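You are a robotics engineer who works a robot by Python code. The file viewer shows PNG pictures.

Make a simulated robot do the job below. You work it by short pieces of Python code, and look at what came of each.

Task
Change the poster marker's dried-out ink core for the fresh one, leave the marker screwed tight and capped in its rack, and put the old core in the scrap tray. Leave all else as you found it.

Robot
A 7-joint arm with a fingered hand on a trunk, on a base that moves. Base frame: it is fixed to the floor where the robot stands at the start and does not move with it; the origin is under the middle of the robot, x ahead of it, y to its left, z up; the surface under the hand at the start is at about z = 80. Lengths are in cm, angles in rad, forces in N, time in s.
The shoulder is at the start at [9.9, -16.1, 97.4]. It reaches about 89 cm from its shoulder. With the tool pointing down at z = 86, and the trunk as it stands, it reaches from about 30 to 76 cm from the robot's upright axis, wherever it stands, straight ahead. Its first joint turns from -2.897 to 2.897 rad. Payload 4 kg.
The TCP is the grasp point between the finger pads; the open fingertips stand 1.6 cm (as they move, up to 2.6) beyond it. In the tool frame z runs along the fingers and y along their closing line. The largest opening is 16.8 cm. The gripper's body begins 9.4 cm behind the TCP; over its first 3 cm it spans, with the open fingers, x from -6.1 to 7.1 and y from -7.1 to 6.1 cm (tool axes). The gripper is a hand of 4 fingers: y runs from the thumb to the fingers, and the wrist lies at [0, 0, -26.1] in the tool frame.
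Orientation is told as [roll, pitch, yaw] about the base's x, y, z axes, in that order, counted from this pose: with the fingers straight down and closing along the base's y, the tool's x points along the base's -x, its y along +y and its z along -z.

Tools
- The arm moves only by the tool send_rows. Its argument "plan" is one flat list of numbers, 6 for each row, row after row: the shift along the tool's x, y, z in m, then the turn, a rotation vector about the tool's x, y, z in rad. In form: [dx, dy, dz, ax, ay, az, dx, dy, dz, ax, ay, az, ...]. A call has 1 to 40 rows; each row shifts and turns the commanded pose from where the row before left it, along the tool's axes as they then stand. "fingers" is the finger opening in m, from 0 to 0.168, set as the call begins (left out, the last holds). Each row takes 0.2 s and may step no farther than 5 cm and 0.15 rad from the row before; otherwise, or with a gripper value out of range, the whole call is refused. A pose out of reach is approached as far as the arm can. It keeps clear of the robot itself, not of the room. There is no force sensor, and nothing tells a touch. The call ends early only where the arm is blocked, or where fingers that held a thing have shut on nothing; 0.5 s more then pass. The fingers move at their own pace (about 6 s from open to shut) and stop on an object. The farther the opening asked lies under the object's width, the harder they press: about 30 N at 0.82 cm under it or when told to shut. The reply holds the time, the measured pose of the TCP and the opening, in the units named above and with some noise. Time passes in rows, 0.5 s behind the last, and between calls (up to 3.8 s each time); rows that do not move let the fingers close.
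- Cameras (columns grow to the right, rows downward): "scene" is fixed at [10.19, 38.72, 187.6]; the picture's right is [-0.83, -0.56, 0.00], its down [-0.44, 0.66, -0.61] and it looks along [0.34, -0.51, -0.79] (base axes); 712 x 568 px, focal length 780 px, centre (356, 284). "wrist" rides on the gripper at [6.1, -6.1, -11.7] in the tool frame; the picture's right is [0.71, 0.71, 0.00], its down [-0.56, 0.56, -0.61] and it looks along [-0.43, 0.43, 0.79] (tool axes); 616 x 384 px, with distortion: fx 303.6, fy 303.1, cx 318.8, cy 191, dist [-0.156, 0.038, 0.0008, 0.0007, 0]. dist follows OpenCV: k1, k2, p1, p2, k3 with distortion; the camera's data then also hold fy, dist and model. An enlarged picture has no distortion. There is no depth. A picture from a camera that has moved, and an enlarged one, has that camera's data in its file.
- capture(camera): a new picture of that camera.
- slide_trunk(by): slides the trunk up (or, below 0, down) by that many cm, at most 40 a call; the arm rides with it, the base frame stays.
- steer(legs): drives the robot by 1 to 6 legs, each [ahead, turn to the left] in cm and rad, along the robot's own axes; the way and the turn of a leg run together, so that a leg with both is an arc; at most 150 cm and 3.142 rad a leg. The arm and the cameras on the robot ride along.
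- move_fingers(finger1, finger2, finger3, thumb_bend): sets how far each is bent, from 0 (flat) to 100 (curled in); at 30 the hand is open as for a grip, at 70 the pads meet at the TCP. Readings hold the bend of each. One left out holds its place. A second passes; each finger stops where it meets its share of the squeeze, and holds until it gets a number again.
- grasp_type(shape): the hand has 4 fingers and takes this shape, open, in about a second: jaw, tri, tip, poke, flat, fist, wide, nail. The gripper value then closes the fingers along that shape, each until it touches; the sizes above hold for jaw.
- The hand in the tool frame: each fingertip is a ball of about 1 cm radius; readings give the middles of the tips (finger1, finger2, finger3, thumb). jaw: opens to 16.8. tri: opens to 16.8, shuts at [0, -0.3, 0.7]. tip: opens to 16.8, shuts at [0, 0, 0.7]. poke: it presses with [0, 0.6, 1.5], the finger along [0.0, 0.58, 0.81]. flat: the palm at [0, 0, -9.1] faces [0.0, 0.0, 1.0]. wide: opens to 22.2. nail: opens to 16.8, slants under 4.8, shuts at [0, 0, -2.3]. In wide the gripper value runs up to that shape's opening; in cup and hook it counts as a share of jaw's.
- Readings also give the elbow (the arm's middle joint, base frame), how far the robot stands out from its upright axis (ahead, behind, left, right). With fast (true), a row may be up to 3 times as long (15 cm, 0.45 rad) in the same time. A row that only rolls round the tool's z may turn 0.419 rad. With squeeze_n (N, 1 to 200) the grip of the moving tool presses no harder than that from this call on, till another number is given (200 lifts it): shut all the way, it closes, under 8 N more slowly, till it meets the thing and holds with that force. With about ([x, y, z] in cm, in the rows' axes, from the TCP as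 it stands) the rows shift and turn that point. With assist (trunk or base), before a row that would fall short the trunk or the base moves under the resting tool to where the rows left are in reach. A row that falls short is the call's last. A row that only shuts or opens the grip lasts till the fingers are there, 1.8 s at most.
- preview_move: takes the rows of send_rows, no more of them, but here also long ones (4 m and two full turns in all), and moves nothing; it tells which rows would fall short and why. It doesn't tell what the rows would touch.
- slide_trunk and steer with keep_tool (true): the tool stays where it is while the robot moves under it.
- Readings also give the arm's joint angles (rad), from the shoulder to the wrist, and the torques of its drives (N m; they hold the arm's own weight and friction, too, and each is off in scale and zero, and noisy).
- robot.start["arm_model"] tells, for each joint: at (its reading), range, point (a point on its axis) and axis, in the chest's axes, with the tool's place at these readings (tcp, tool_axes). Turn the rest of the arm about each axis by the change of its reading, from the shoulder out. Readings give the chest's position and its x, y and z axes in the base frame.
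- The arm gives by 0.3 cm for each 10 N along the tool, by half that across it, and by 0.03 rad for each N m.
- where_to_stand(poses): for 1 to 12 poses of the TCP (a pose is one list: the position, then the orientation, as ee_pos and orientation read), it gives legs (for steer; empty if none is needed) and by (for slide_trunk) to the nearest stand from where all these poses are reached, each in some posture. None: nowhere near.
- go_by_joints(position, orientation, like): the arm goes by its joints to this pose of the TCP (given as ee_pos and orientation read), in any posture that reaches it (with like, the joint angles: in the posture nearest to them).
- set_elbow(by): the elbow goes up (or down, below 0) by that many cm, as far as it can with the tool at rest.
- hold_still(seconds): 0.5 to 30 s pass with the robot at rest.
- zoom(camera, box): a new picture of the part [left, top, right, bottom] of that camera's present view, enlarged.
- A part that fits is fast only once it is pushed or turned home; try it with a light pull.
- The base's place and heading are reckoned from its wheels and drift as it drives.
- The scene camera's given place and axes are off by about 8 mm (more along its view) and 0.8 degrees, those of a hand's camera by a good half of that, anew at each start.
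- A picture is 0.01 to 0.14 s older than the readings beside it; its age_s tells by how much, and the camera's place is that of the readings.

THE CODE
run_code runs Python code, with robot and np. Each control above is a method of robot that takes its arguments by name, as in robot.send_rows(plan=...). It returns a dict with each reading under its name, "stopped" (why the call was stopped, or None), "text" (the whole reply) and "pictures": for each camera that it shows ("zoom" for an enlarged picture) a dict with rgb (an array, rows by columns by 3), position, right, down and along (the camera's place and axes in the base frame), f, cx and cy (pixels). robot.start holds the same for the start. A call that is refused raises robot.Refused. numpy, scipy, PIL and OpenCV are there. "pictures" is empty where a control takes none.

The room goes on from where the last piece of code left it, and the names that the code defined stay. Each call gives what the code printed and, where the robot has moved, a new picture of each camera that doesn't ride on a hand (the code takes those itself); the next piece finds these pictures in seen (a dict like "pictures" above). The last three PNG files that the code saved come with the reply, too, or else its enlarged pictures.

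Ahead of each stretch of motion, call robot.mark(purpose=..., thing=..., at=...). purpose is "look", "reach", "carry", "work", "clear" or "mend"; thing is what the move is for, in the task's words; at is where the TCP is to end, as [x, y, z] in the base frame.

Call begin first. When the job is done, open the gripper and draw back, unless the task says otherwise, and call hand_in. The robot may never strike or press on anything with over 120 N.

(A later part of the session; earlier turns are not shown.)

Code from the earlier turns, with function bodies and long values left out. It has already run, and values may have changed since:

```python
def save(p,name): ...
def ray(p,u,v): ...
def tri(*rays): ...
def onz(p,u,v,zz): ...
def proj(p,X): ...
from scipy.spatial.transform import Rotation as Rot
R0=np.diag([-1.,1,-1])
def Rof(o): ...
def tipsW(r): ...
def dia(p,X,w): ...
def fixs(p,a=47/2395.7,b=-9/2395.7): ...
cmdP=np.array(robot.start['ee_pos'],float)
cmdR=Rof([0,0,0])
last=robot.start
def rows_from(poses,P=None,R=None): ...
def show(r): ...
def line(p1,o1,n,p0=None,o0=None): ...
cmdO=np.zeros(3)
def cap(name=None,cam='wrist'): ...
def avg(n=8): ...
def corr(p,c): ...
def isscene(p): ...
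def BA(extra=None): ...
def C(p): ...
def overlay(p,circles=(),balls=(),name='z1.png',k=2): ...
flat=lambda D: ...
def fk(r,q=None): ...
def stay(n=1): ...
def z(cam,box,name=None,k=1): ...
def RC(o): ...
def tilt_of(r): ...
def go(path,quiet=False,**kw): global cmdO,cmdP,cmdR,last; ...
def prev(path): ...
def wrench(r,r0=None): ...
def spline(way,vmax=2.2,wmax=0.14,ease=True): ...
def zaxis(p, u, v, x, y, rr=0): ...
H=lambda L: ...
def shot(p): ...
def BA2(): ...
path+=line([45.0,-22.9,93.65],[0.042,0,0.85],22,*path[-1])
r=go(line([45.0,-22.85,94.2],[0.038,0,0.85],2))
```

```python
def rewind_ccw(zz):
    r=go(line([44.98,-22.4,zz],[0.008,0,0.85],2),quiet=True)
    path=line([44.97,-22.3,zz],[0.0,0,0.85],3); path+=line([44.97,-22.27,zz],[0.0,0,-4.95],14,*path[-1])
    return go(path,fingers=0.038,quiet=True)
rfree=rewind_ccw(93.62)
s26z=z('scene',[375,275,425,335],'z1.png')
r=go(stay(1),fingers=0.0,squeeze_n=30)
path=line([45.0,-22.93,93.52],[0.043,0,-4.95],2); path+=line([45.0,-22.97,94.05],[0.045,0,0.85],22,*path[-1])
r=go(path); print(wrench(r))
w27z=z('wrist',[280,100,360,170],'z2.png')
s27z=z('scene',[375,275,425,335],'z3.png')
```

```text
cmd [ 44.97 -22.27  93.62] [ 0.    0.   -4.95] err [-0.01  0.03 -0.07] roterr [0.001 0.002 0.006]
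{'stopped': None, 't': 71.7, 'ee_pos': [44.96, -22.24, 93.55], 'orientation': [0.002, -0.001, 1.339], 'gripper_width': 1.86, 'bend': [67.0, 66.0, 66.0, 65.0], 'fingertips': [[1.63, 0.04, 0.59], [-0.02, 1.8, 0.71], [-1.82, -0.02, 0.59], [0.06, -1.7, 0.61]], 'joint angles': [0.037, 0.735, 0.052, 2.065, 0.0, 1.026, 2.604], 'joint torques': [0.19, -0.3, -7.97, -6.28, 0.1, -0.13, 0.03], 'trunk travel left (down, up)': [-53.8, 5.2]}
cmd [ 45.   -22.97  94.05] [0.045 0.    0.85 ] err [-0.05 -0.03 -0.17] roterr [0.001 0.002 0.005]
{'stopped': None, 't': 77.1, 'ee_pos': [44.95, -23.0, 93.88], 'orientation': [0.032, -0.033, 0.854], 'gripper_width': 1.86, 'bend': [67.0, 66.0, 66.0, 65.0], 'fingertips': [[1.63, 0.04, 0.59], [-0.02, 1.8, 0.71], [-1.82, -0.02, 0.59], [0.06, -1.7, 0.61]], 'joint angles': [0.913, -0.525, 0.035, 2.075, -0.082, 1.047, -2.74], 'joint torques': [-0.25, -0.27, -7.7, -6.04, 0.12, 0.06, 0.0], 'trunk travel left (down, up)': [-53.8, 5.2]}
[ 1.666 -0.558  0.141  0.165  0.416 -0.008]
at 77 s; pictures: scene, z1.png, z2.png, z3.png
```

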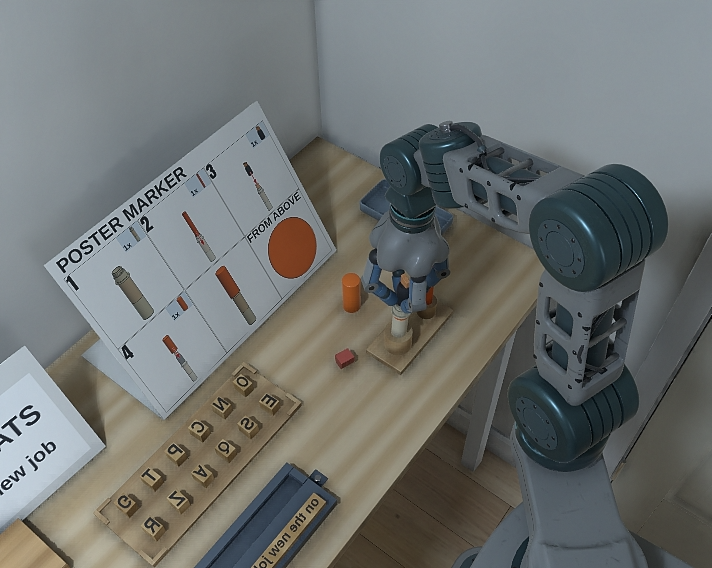

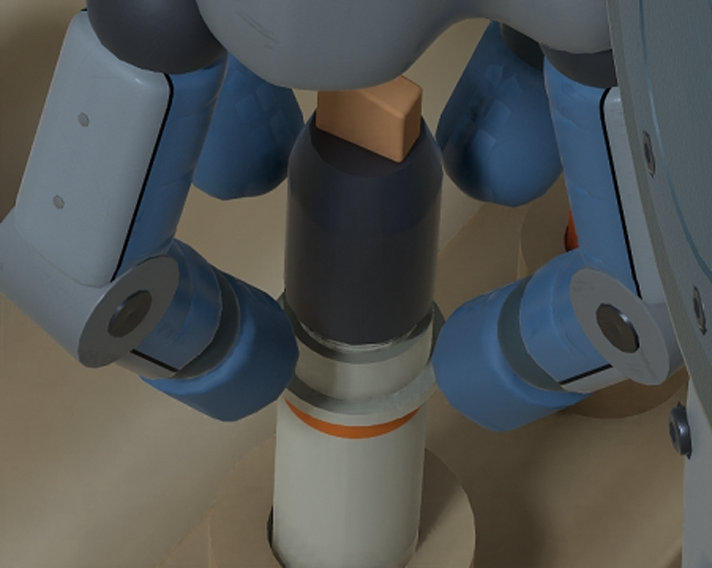

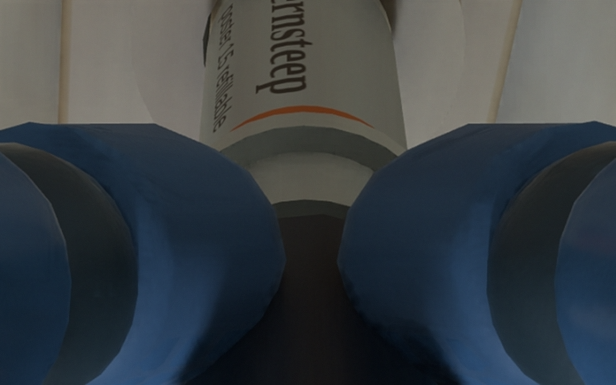

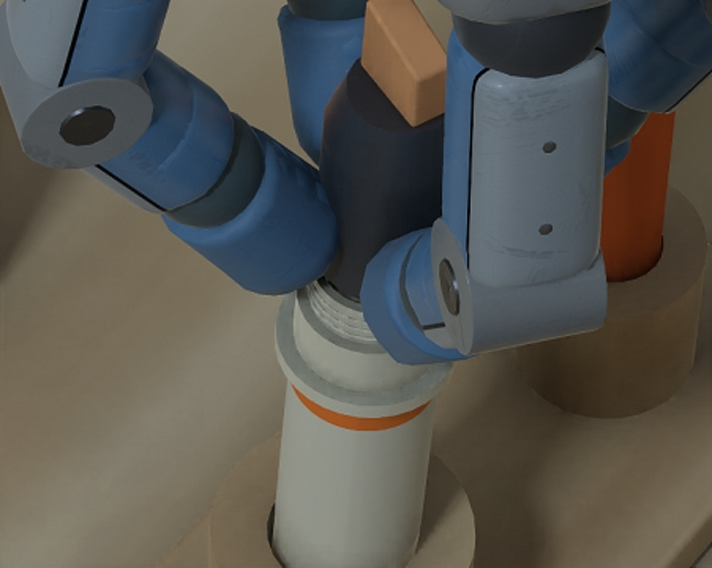

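```python
robot.mark(purpose='carry',thing="marker's nib section",at=[41,-9,81.7])
path=line([45.0,-22.5,94.6],[0.015,0,0.85],2); path+=line([45.0,-22.33,98],[0.0,0,0.55],3,*path[-1])
r=go(path)
w28z=z('wrist',[260,50,380,200],'z2.png',2)
s28z=z('scene',[370,262,440,352],'z3.png',2)
```

```text
cmd [ 45.   -22.33  98.  ] [0.   0.   0.55] err [ 0.05 -0.07 -0.23] roterr [0.002 0.001 0.001]
{'stopped': None, 't': 78.5, 'ee_pos': [45.05, -22.4, 97.77], 'orientation': [0.002, 0.0, 0.551], 'gripper_width': 1.86, 'bend': [67.0, 66.0, 66.0, 65.0], 'fingertips': [[1.63, 0.04, 0.59], [-0.02, 1.8, 0.71], [-1.82, -0.02, 0.59], [0.06, -1.7, 0.61]], 'joint angles': [0.841, -0.494, -0.059, 2.039, -0.003, 1.166, -2.466], 'joint torques': [-0.32, -0.17, -6.89, -6.44, 0.05, 0.08, 0.0], 'trunk travel left (down, up)': [-53.8, 5.2]}
at 78 s; pictures: scene, z2.png, z3.png
```

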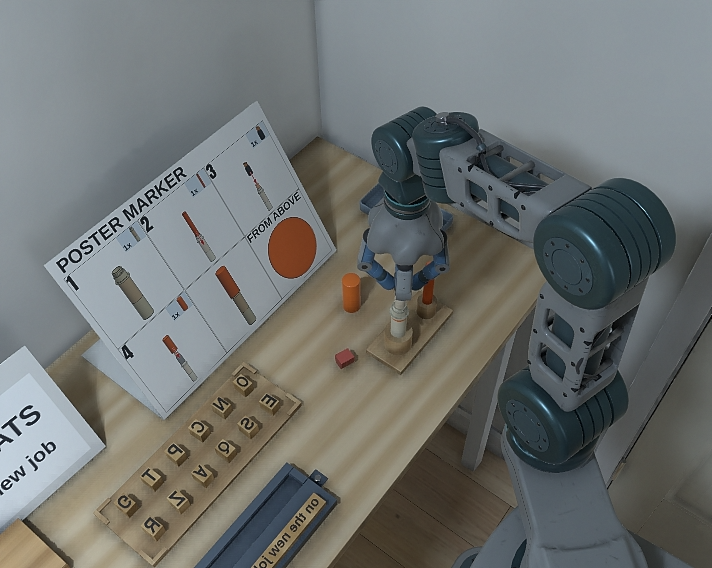

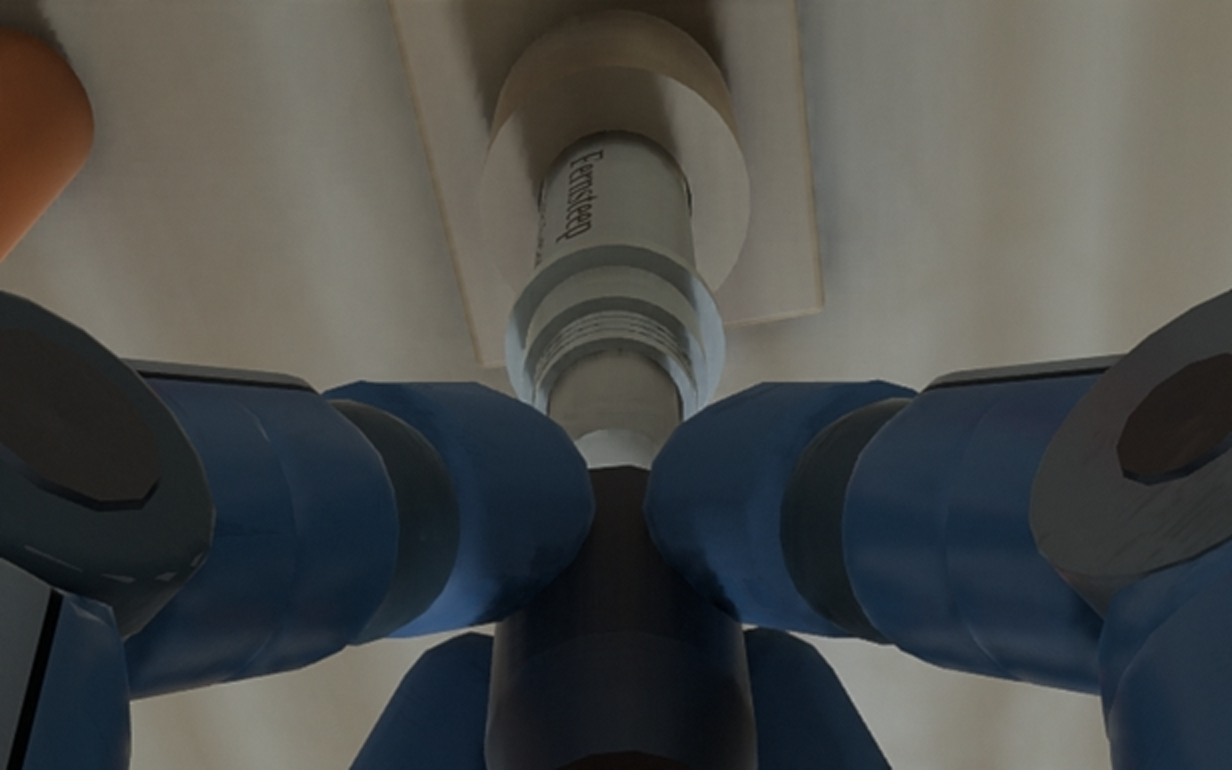

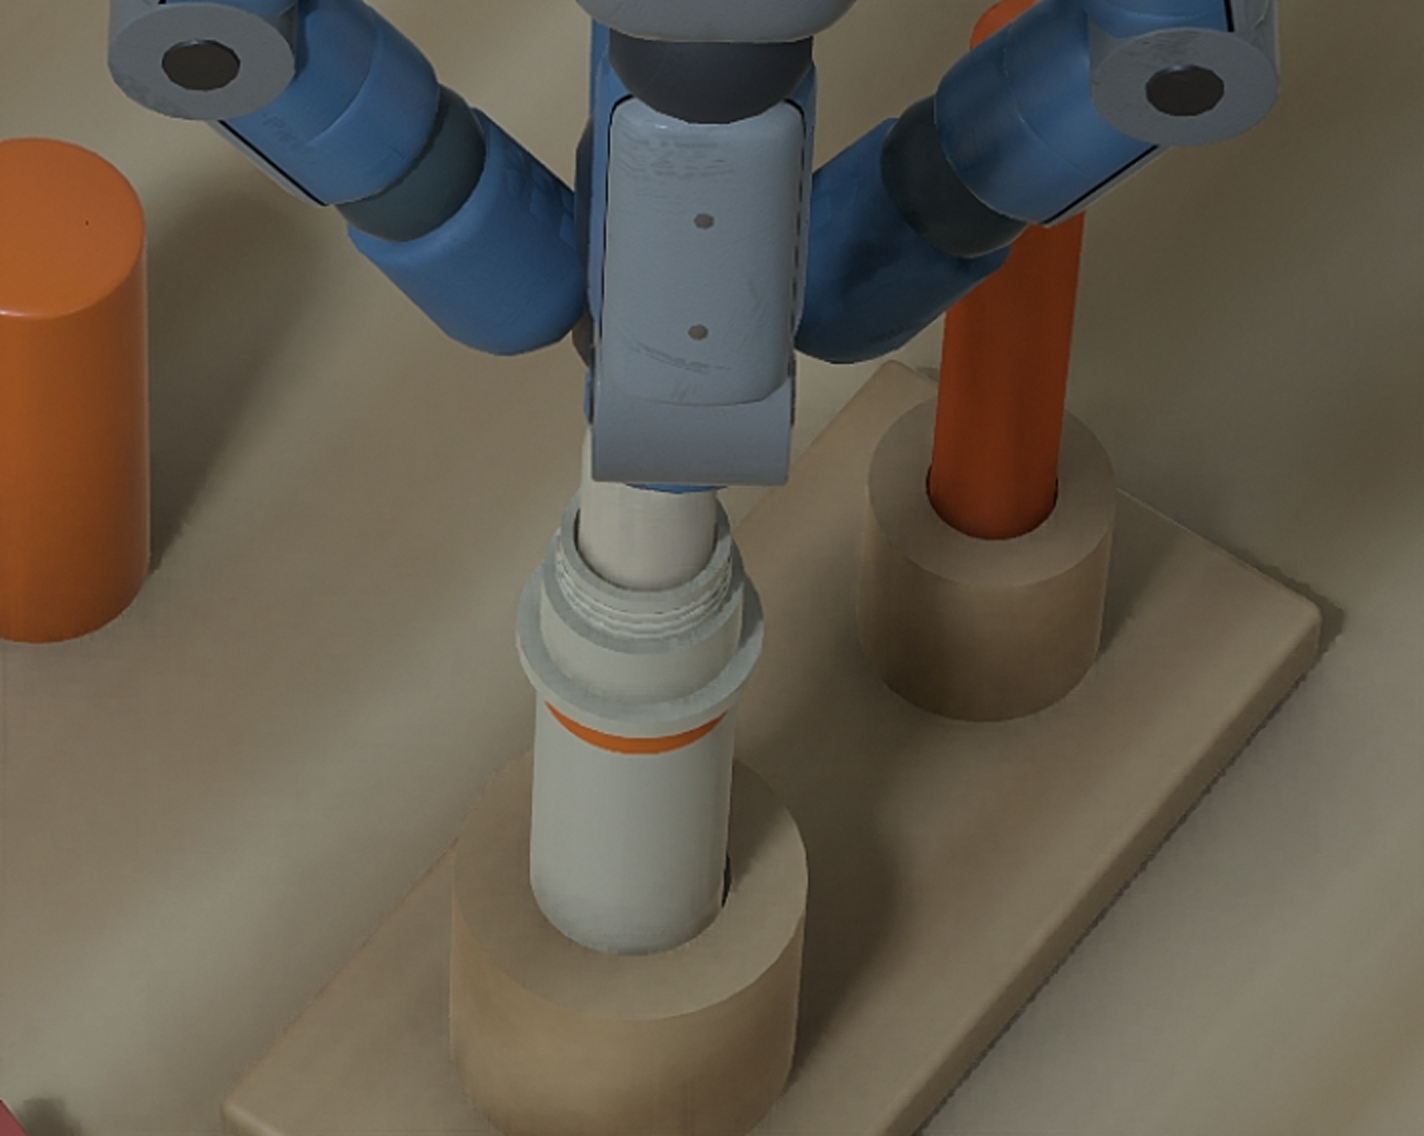

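```python
path=spline([([43.8,-18,97.6],[0,0,0.3]),([41.5,-10.5,91],[0,0,-0.15]),([41,-9,86],[0,0,-0.26]),([41,-9,82.2],[0,0,-0.26])])
r=go(path); rfree2=r
s29z=z('scene',[335,345,425,430],'z1.png')
s29b=z('scene',[380,255,445,345],'z2.png',2)
w29z=z('wrist',[260,100,380,260],'z3.png')
```

```text
cmd [41.  -9.  82.2] [ 0.    0.   -0.26] err [ 0.07 -0.06  0.03] roterr [-0.001  0.002  0.007]
{'stopped': None, 't': 81.6, 'ee_pos': [41.07, -9.06, 82.23], 'orientation': [-0.002, 0.002, -0.253], 'gripper_width': 1.83, 'bend': [67.0, 66.0, 66.0, 66.0], 'fingertips': [[1.63, 0.04, 0.59], [-0.02, 1.8, 0.71], [-1.82, -0.02, 0.59], [0.06, -1.7, 0.61]], 'joint angles': [0.731, -0.82, 0.075, 2.548, 0.002, 0.52, -1.229], 'joint torques': [0.23, -0.01, -6.43, -3.54, 0.06, 0.05, 0.0], 'trunk travel left (down, up)': [-53.8, 5.2]}
at 82 s; pictures: scene, z1.png, z2.png, z3.png
```

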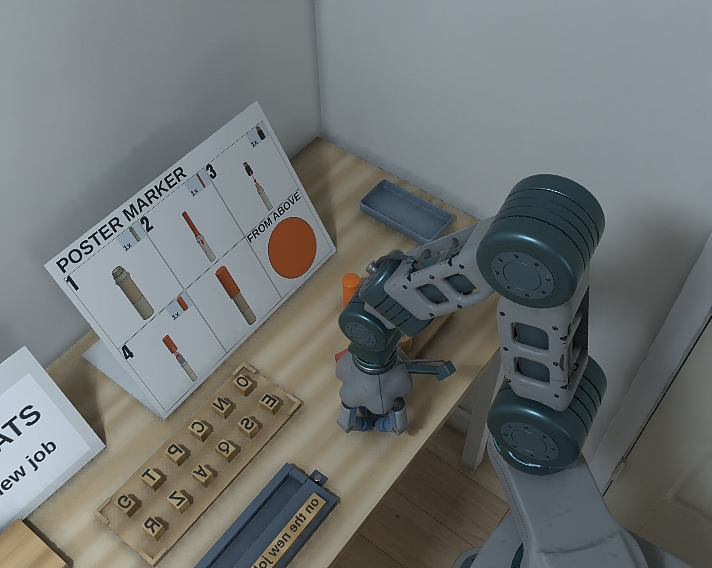

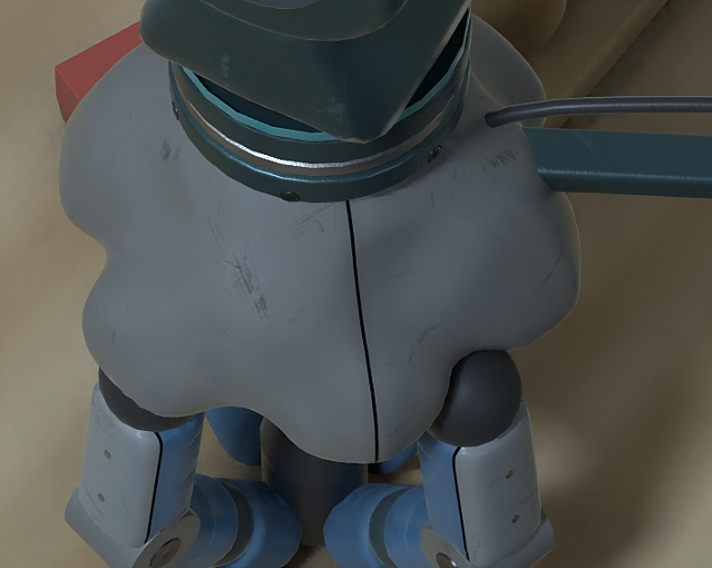

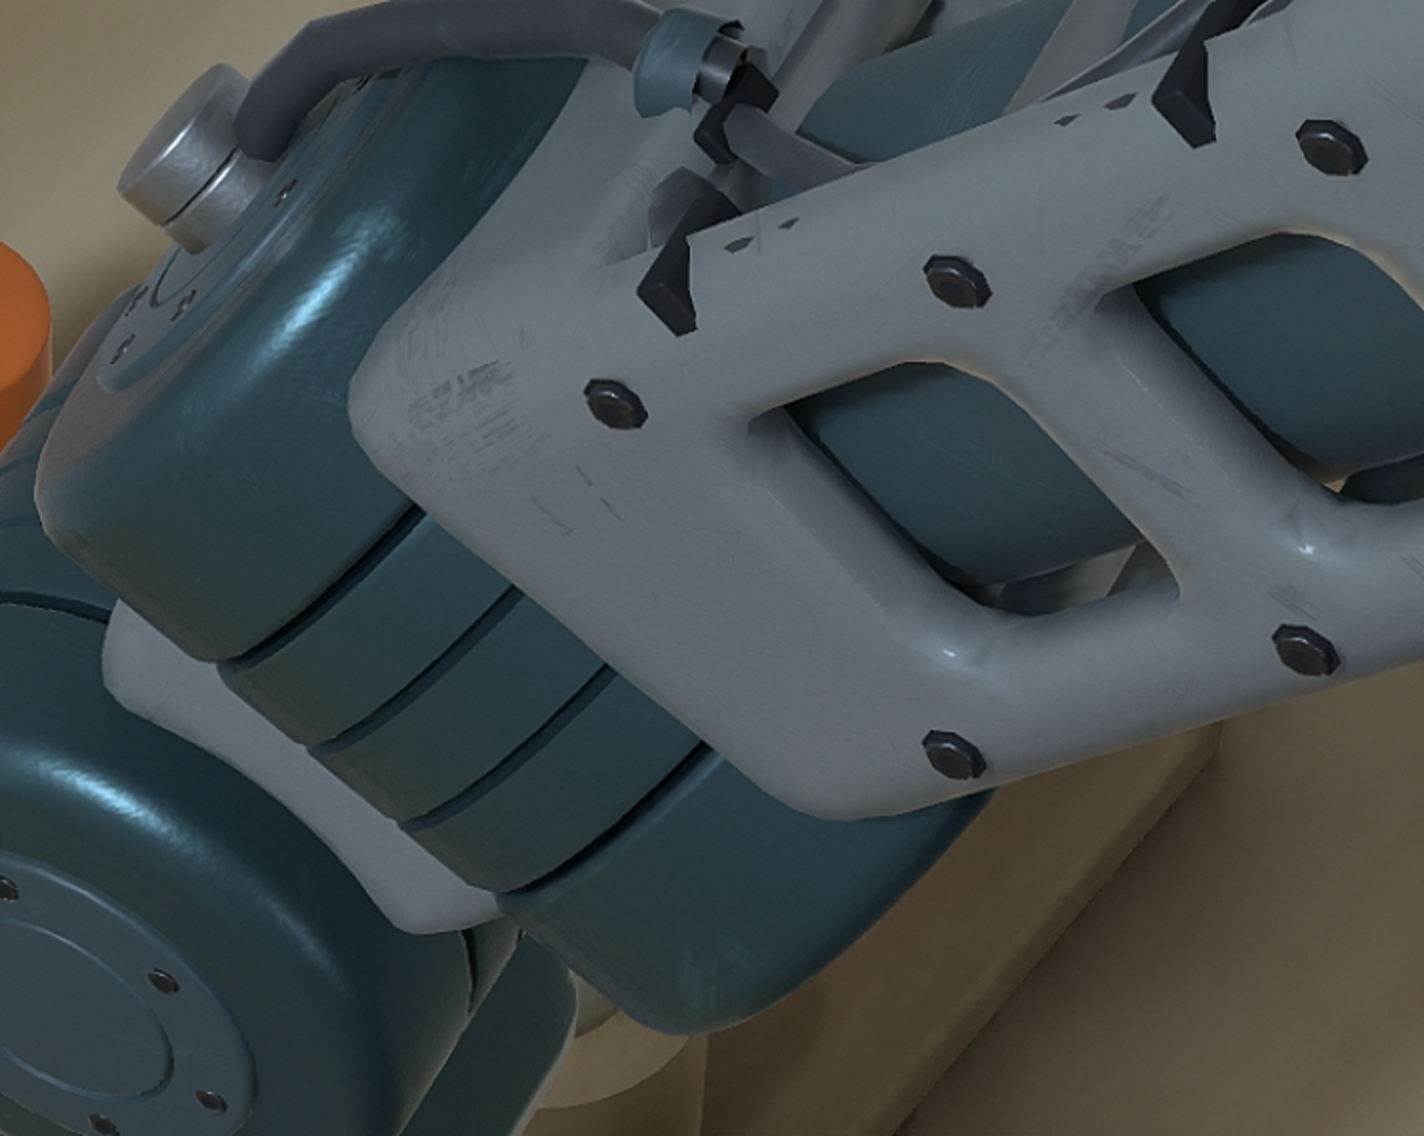

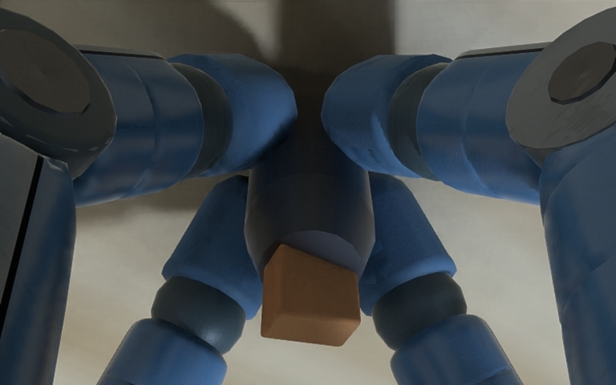

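```python
r=go(line([41,-9,81.62],[0,0,-0.26],3)); print(wrench(r,rfree2))
s30z=z('scene',[345,395,405,445],'z1.png')
```

```text
cmd [41.   -9.   81.62] [ 0.    0.   -0.26] err [ 0.1  -0.03  0.15] roterr [0.    0.    0.007]
{'stopped': None, 't': 82.7, 'ee_pos': [41.1, -9.03, 81.77], 'orientation': [0.0, 0.0, -0.253], 'gripper_width': 1.87, 'bend': [67.0, 66.0, 66.0, 66.0], 'fingertips': [[1.63, 0.04, 0.59], [0.0, 1.69, 0.63], [-1.82, -0.02, 0.59], [-0.04, -1.74, 0.57]], 'joint angles': [0.806, -0.927, 0.119, 2.513, 0.0, 0.51, -1.197], 'joint torques': [0.12, -0.36, -4.75, -2.41, -0.09, -0.04, 0.01], 'trunk travel left (down, up)': [-53.8, 5.2]}
[-0.009  0.703 -8.012 -0.058 -0.079 -0.008]
at 83 s; pictures: scene, z1.png
```

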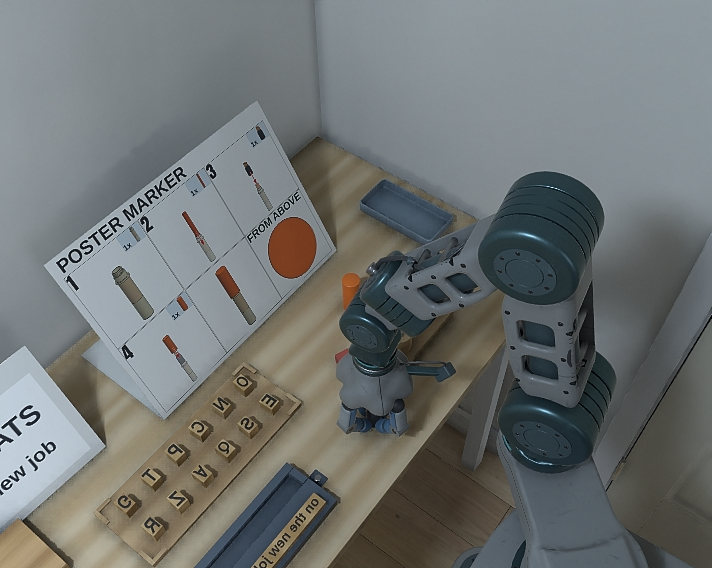

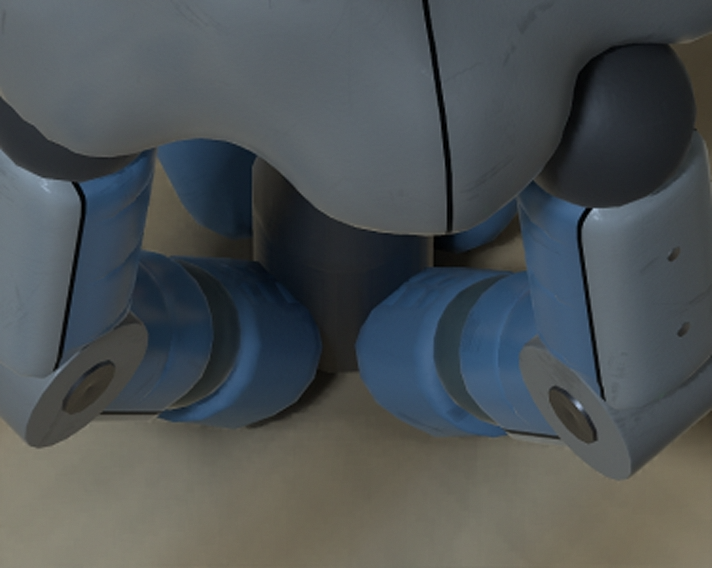

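```python
nibP=np.array([41.08,-9.04,81.8])
robot.mark(purpose='clear',thing="marker's nib section",at=[41,-9,89])
r=go(line([41,-9,81.8],[0,0,-0.26],1)+[(np.array([41,-9,81.8]),cmdO.copy())]*2,fingers=0.036,quiet=True)
w31z=z('wrist',[260,100,380,260],'z1.png')
robot.mark(purpose='reach',thing="old ink core",at=[45,-22.3,93.7])
path=spline([([41,-9,88],[0,0,-0.3]),([42,-12.5,96],[0,0,-1.0]),([44.3,-20,98.5],[0,0,-1.6]),([45.0,-22.28,97.3],[0,0,-1.83])])
r=go(path)
w32z=z('wrist',[260,50,380,200],'z2.png',2)
s32z=z('scene',[370,262,440,352],'z3.png',2)
```

```text
STOPPED t: 84.5
ee_pos: [40.88, -9.12, 83.94]
orientation: [-0.004, 0.0, -0.264]
gripper_width: 3.52
shape: jaw
bend: [62.0, 62.0, 62.0, 62.0]
fingertips: [[2.77, -0.02, 0.71], [-0.02, 2.71, 0.67], [-2.71, 0.12, 0.67], [-0.05, -2.82, 0.67]]
joint angles: [0.916, -1.086, 0.084, 2.443, 0.003, 0.616, -1.143]
joint torques: [0.31, -0.3, -6.44, -4.38, 0.04, -0.07, 0.04]
elbow: [21.82, -12.17, 131.21]
joints allow a turn about the tool's z of: [4.189, -1.92]
trunk travel left (down, up): [-53.8, 5.2]
robot x, y, heading: [0.21, 0.23, 0.003]
stands out: [48.5, 25.5, 26.7, 26.7]
chest position: [-0.11, 0.02, 105.43]
chest axes: [[1.0, 0.0, 0.0002], [0.0, 1.0, 0.0], [-0.0002, 0.0, 1.0]]
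stopped in row 2: the held thing left the tool; the commanded pose is now the measured one
at 85 s; pictures: scene, z1.png, z2.png, z3.png
```

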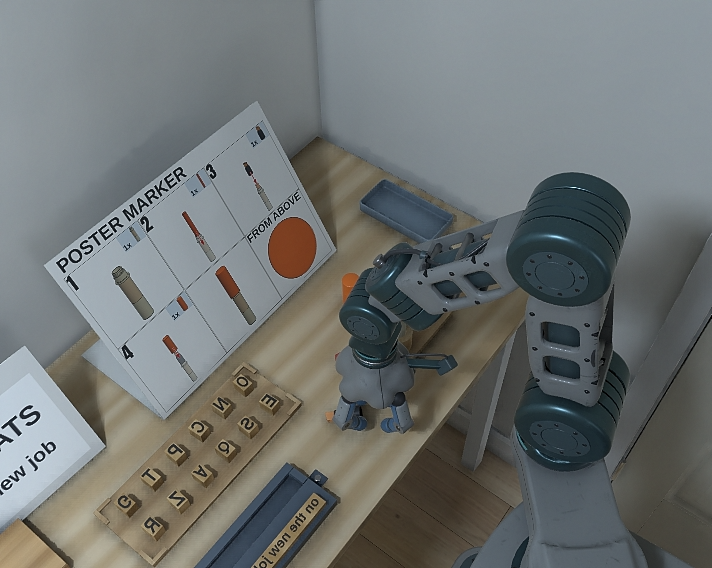

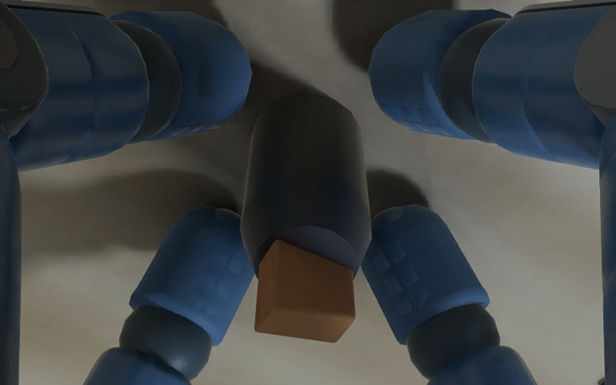

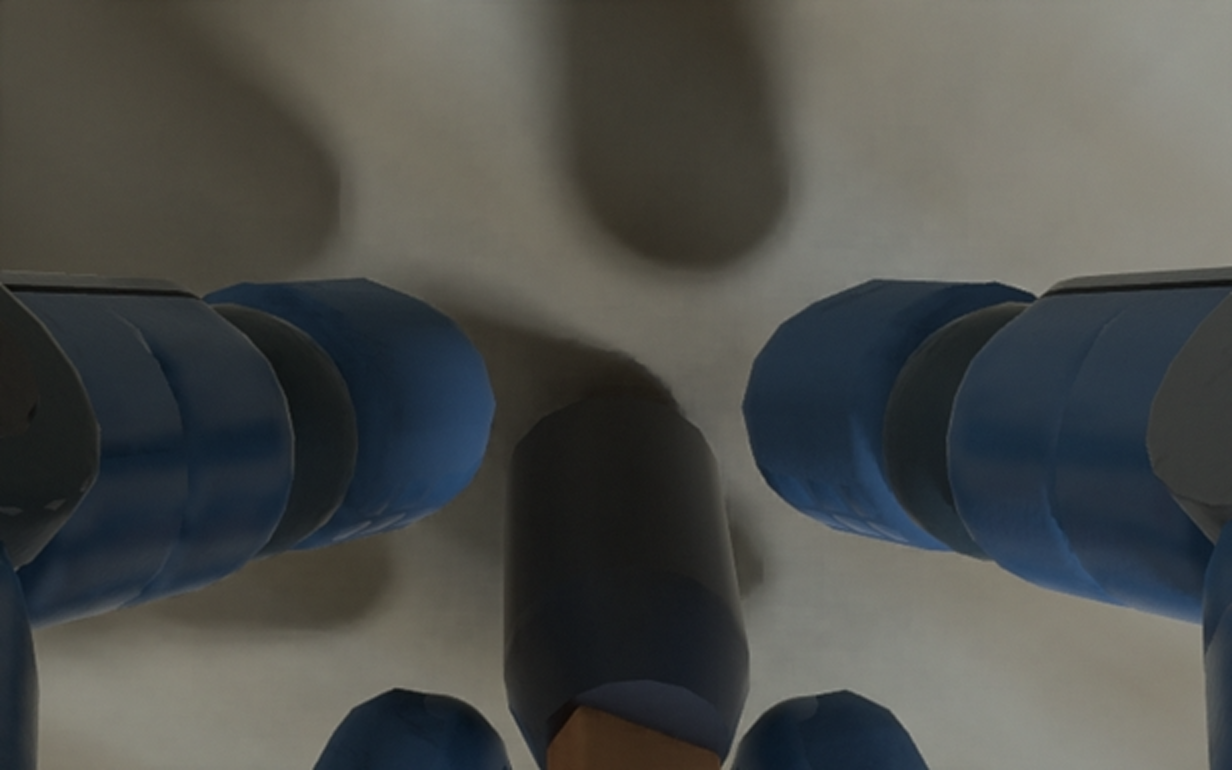

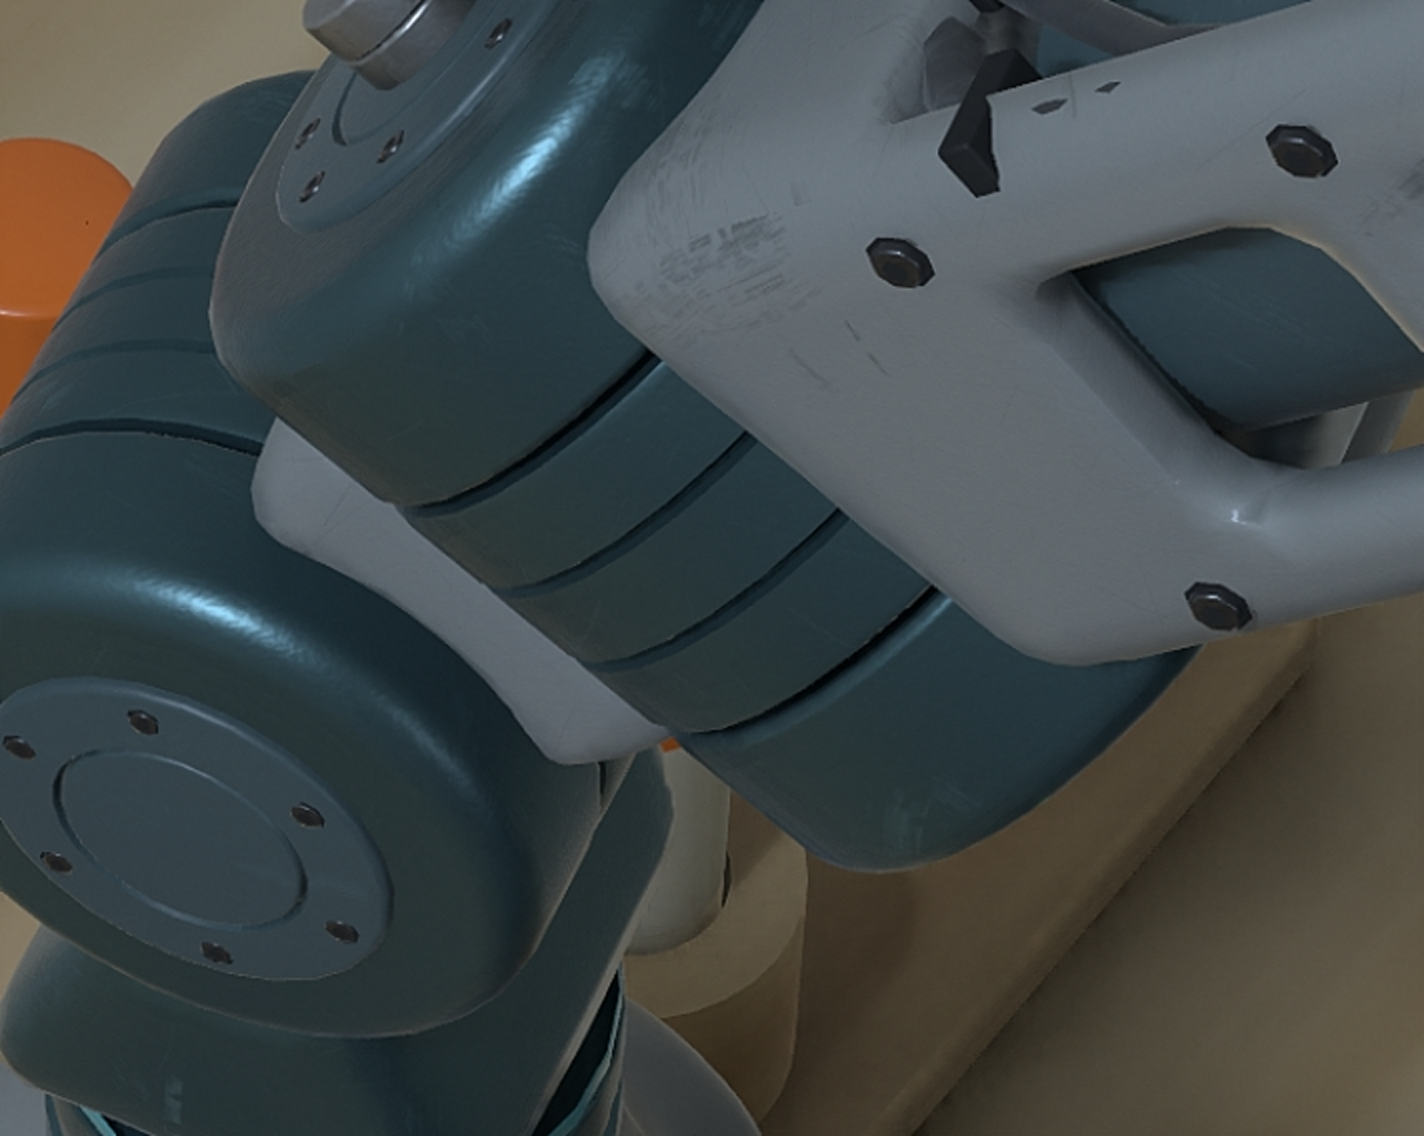

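```python
def resync(r):
    global cmdP,cmdR,cmdO
    cmdP=np.array(r['ee_pos'],float); cmdR=Rof(r['orientation'])
    u=-cmdR[:,2]; ax=np.cross([0,0,1],u); s=np.linalg.norm(ax); tv=ax/s*np.arctan2(s,u[2]) if s>1e-9 else np.zeros(3)
    Mz=Rot.from_rotvec(-tv).as_matrix()@cmdR@R0.T; yw=np.arctan2(Mz[1,0],Mz[0,0])
    q=r['joint angles']; est=-(q[0]+q[1]+q[4]+q[6])-1.571
    yw+=2*np.pi*np.round((est-yw)/2/np.pi); cmdO=np.array([tv[0],tv[1],yw]); print('resync',cmdP,cmdO)
resync(last)
_go=go
def go(path,quiet=False,**kw):
    r=_go(path,quiet,**kw)
    if r['stopped']: resync(r)
    return r
w32=cap('z1.png')
w32z=z('wrist',[250,110,390,260],'z2.png',2)
s32z=z('scene',[305,375,415,455],'z3.png',2)
```

```text
resync [40.88 -9.12 83.94] [-0.004  0.001 -0.264]
at 85 s; pictures: z1.png, z2.png, z3.png
```

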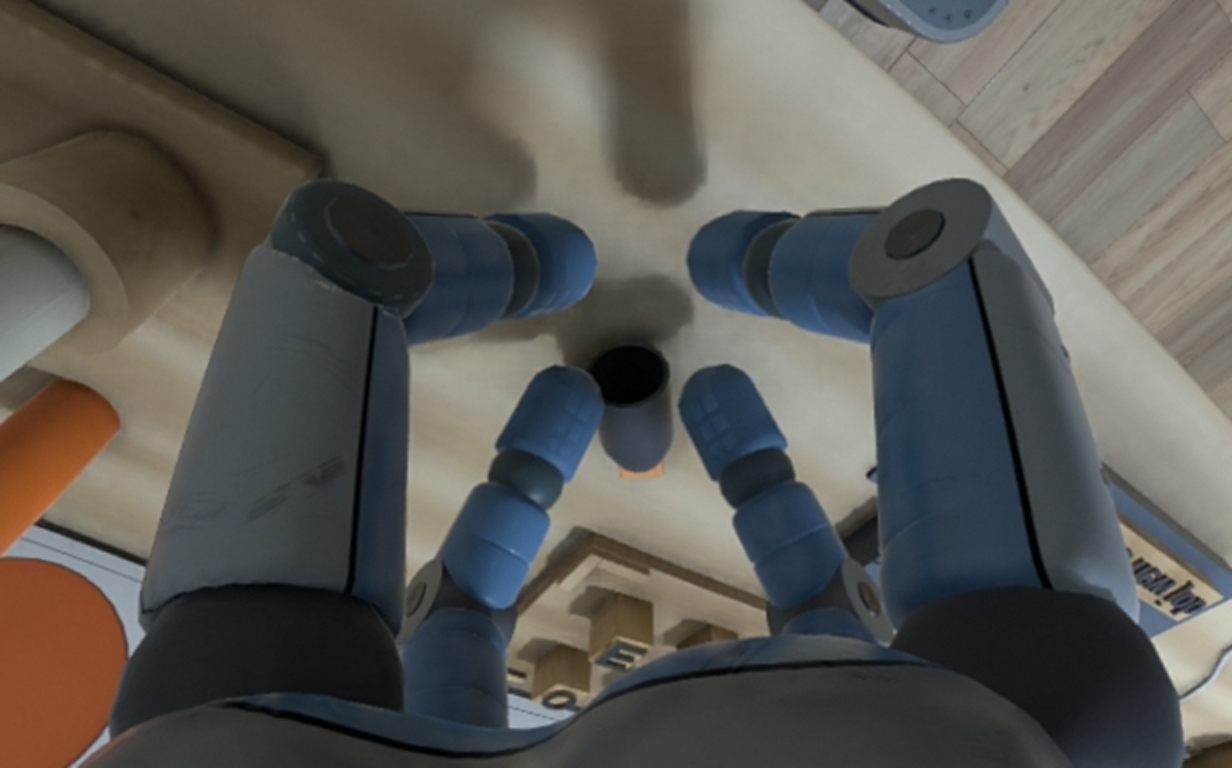

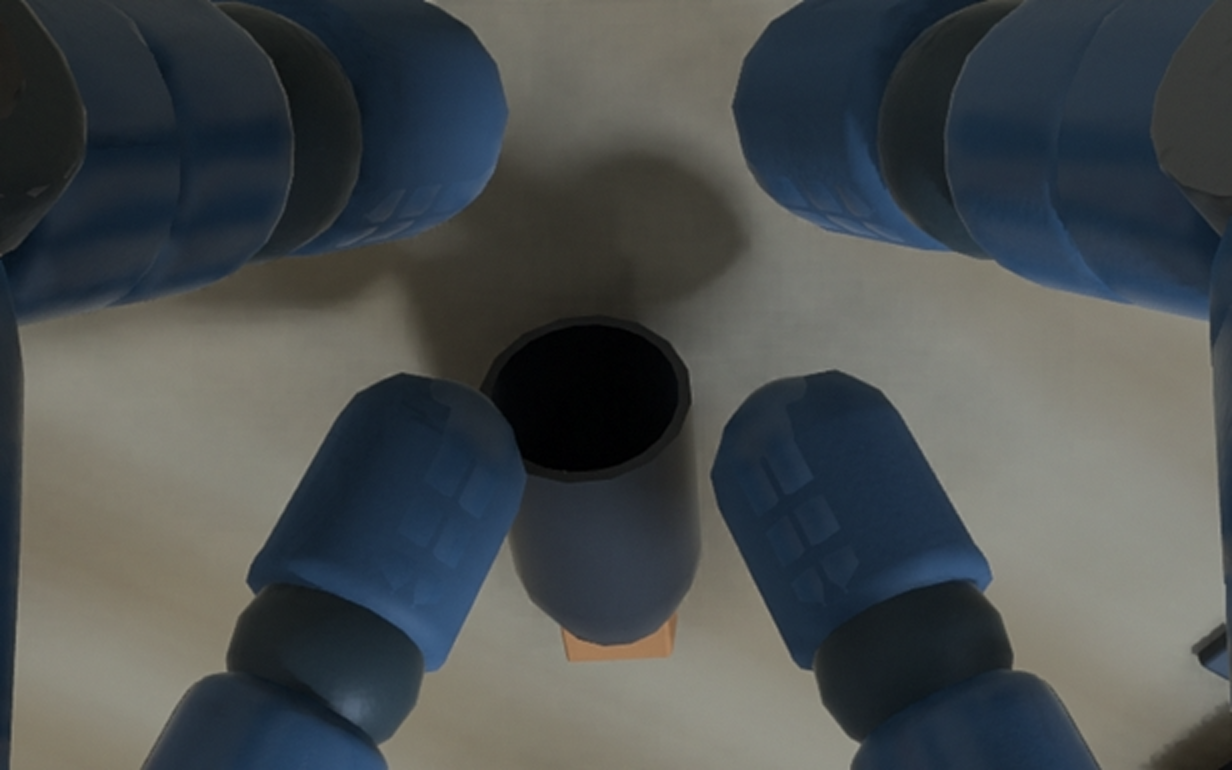

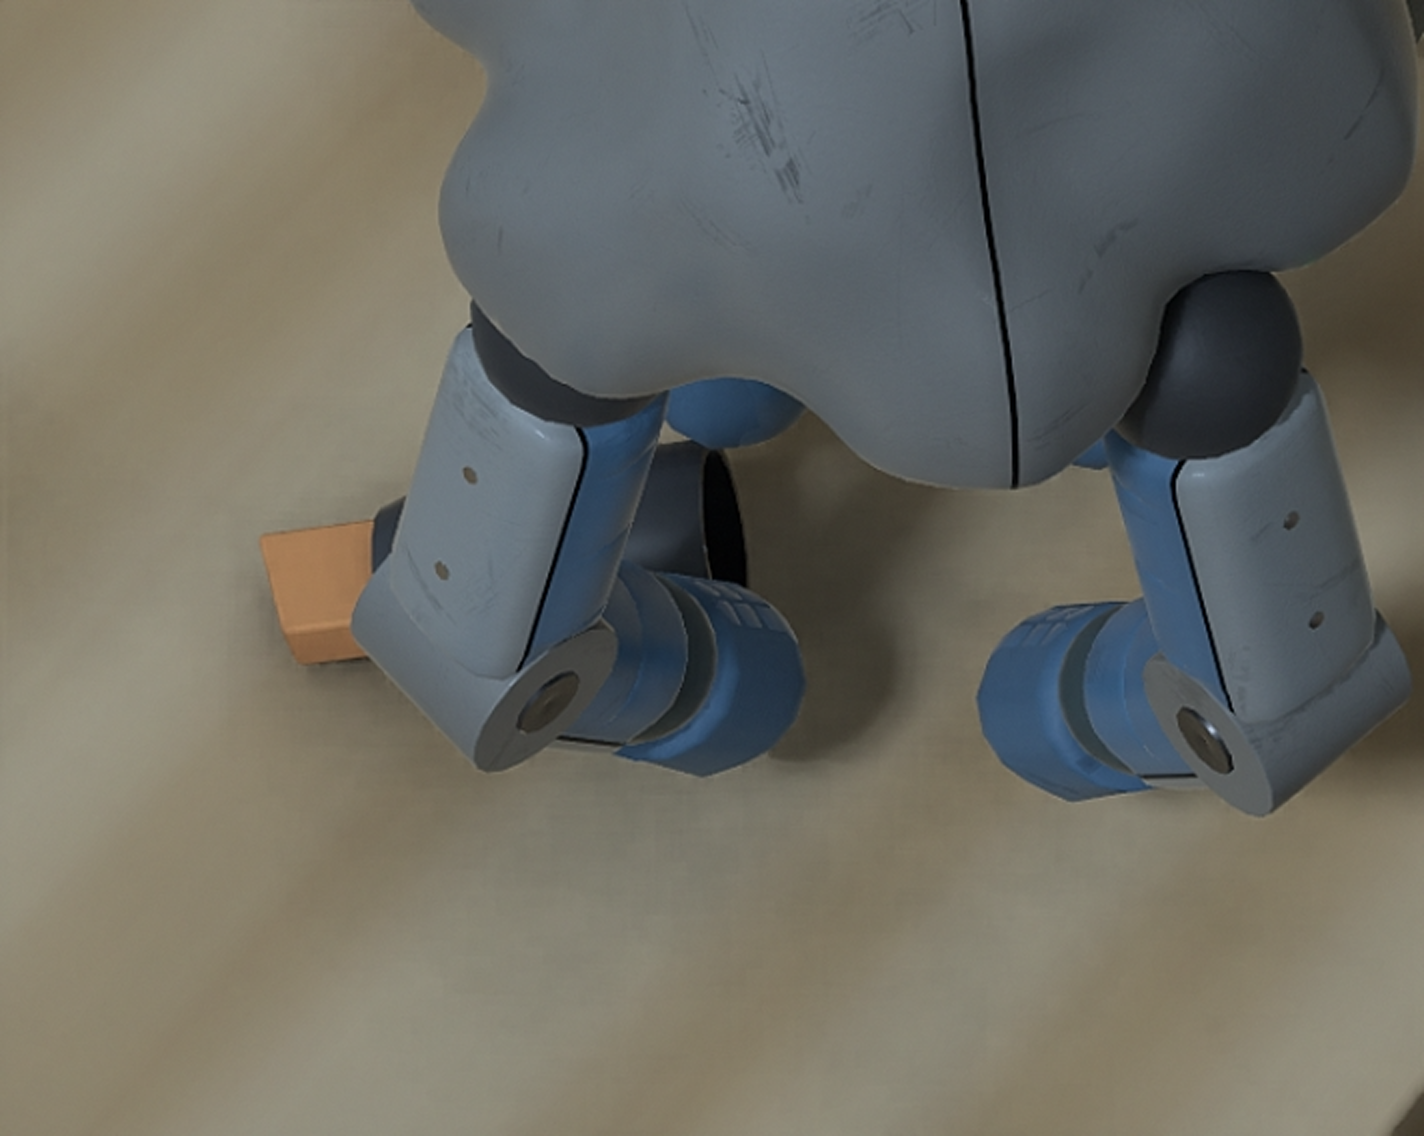

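```python
robot.mark(purpose='reach',thing="old ink core",at=[45,-22.3,93.7])
path=spline([([40.6,-9.3,88],[0,0,-0.27]),([42,-12.5,96],[0,0,-1.0]),([44.3,-20,98.8],[0,0,-1.6]),([45.0,-22.28,97.5],[0,0,-1.83])])
r=go(path,fingers=0.032)
w33z=z('wrist',[260,50,380,200],'z1.png',2)
s33z=z('scene',[370,262,440,352],'z2.png',2)
s33n=z('scene',[315,392,380,440],'z3.png',1)
```

```text
cmd [ 45.   -22.28  97.5 ] [ 0.    0.   -1.83] err [ 0.07 -0.06 -0.09] roterr [0.004 0.003 0.002]
{'stopped': None, 't': 88.8, 'ee_pos': [45.07, -22.34, 97.41], 'orientation': [-0.004, 0.003, -1.828], 'gripper_width': 3.18, 'bend': [63.0, 62.0, 62.0, 62.0], 'fingertips': [[2.5, 0.0, 0.64], [-0.05, 2.48, 0.73], [-2.54, -0.01, 0.78], [-0.06, -2.52, 0.73]], 'joint angles': [0.974, -0.693, -0.005, 1.991, -0.005, 1.159, -0.021], 'joint torques': [-0.35, 0.0, -7.85, -6.24, 0.17, 0.14, 0.06], 'trunk travel left (down, up)': [-53.8, 5.2]}
at 89 s; pictures: scene, z1.png, z2.png, z3.png
```

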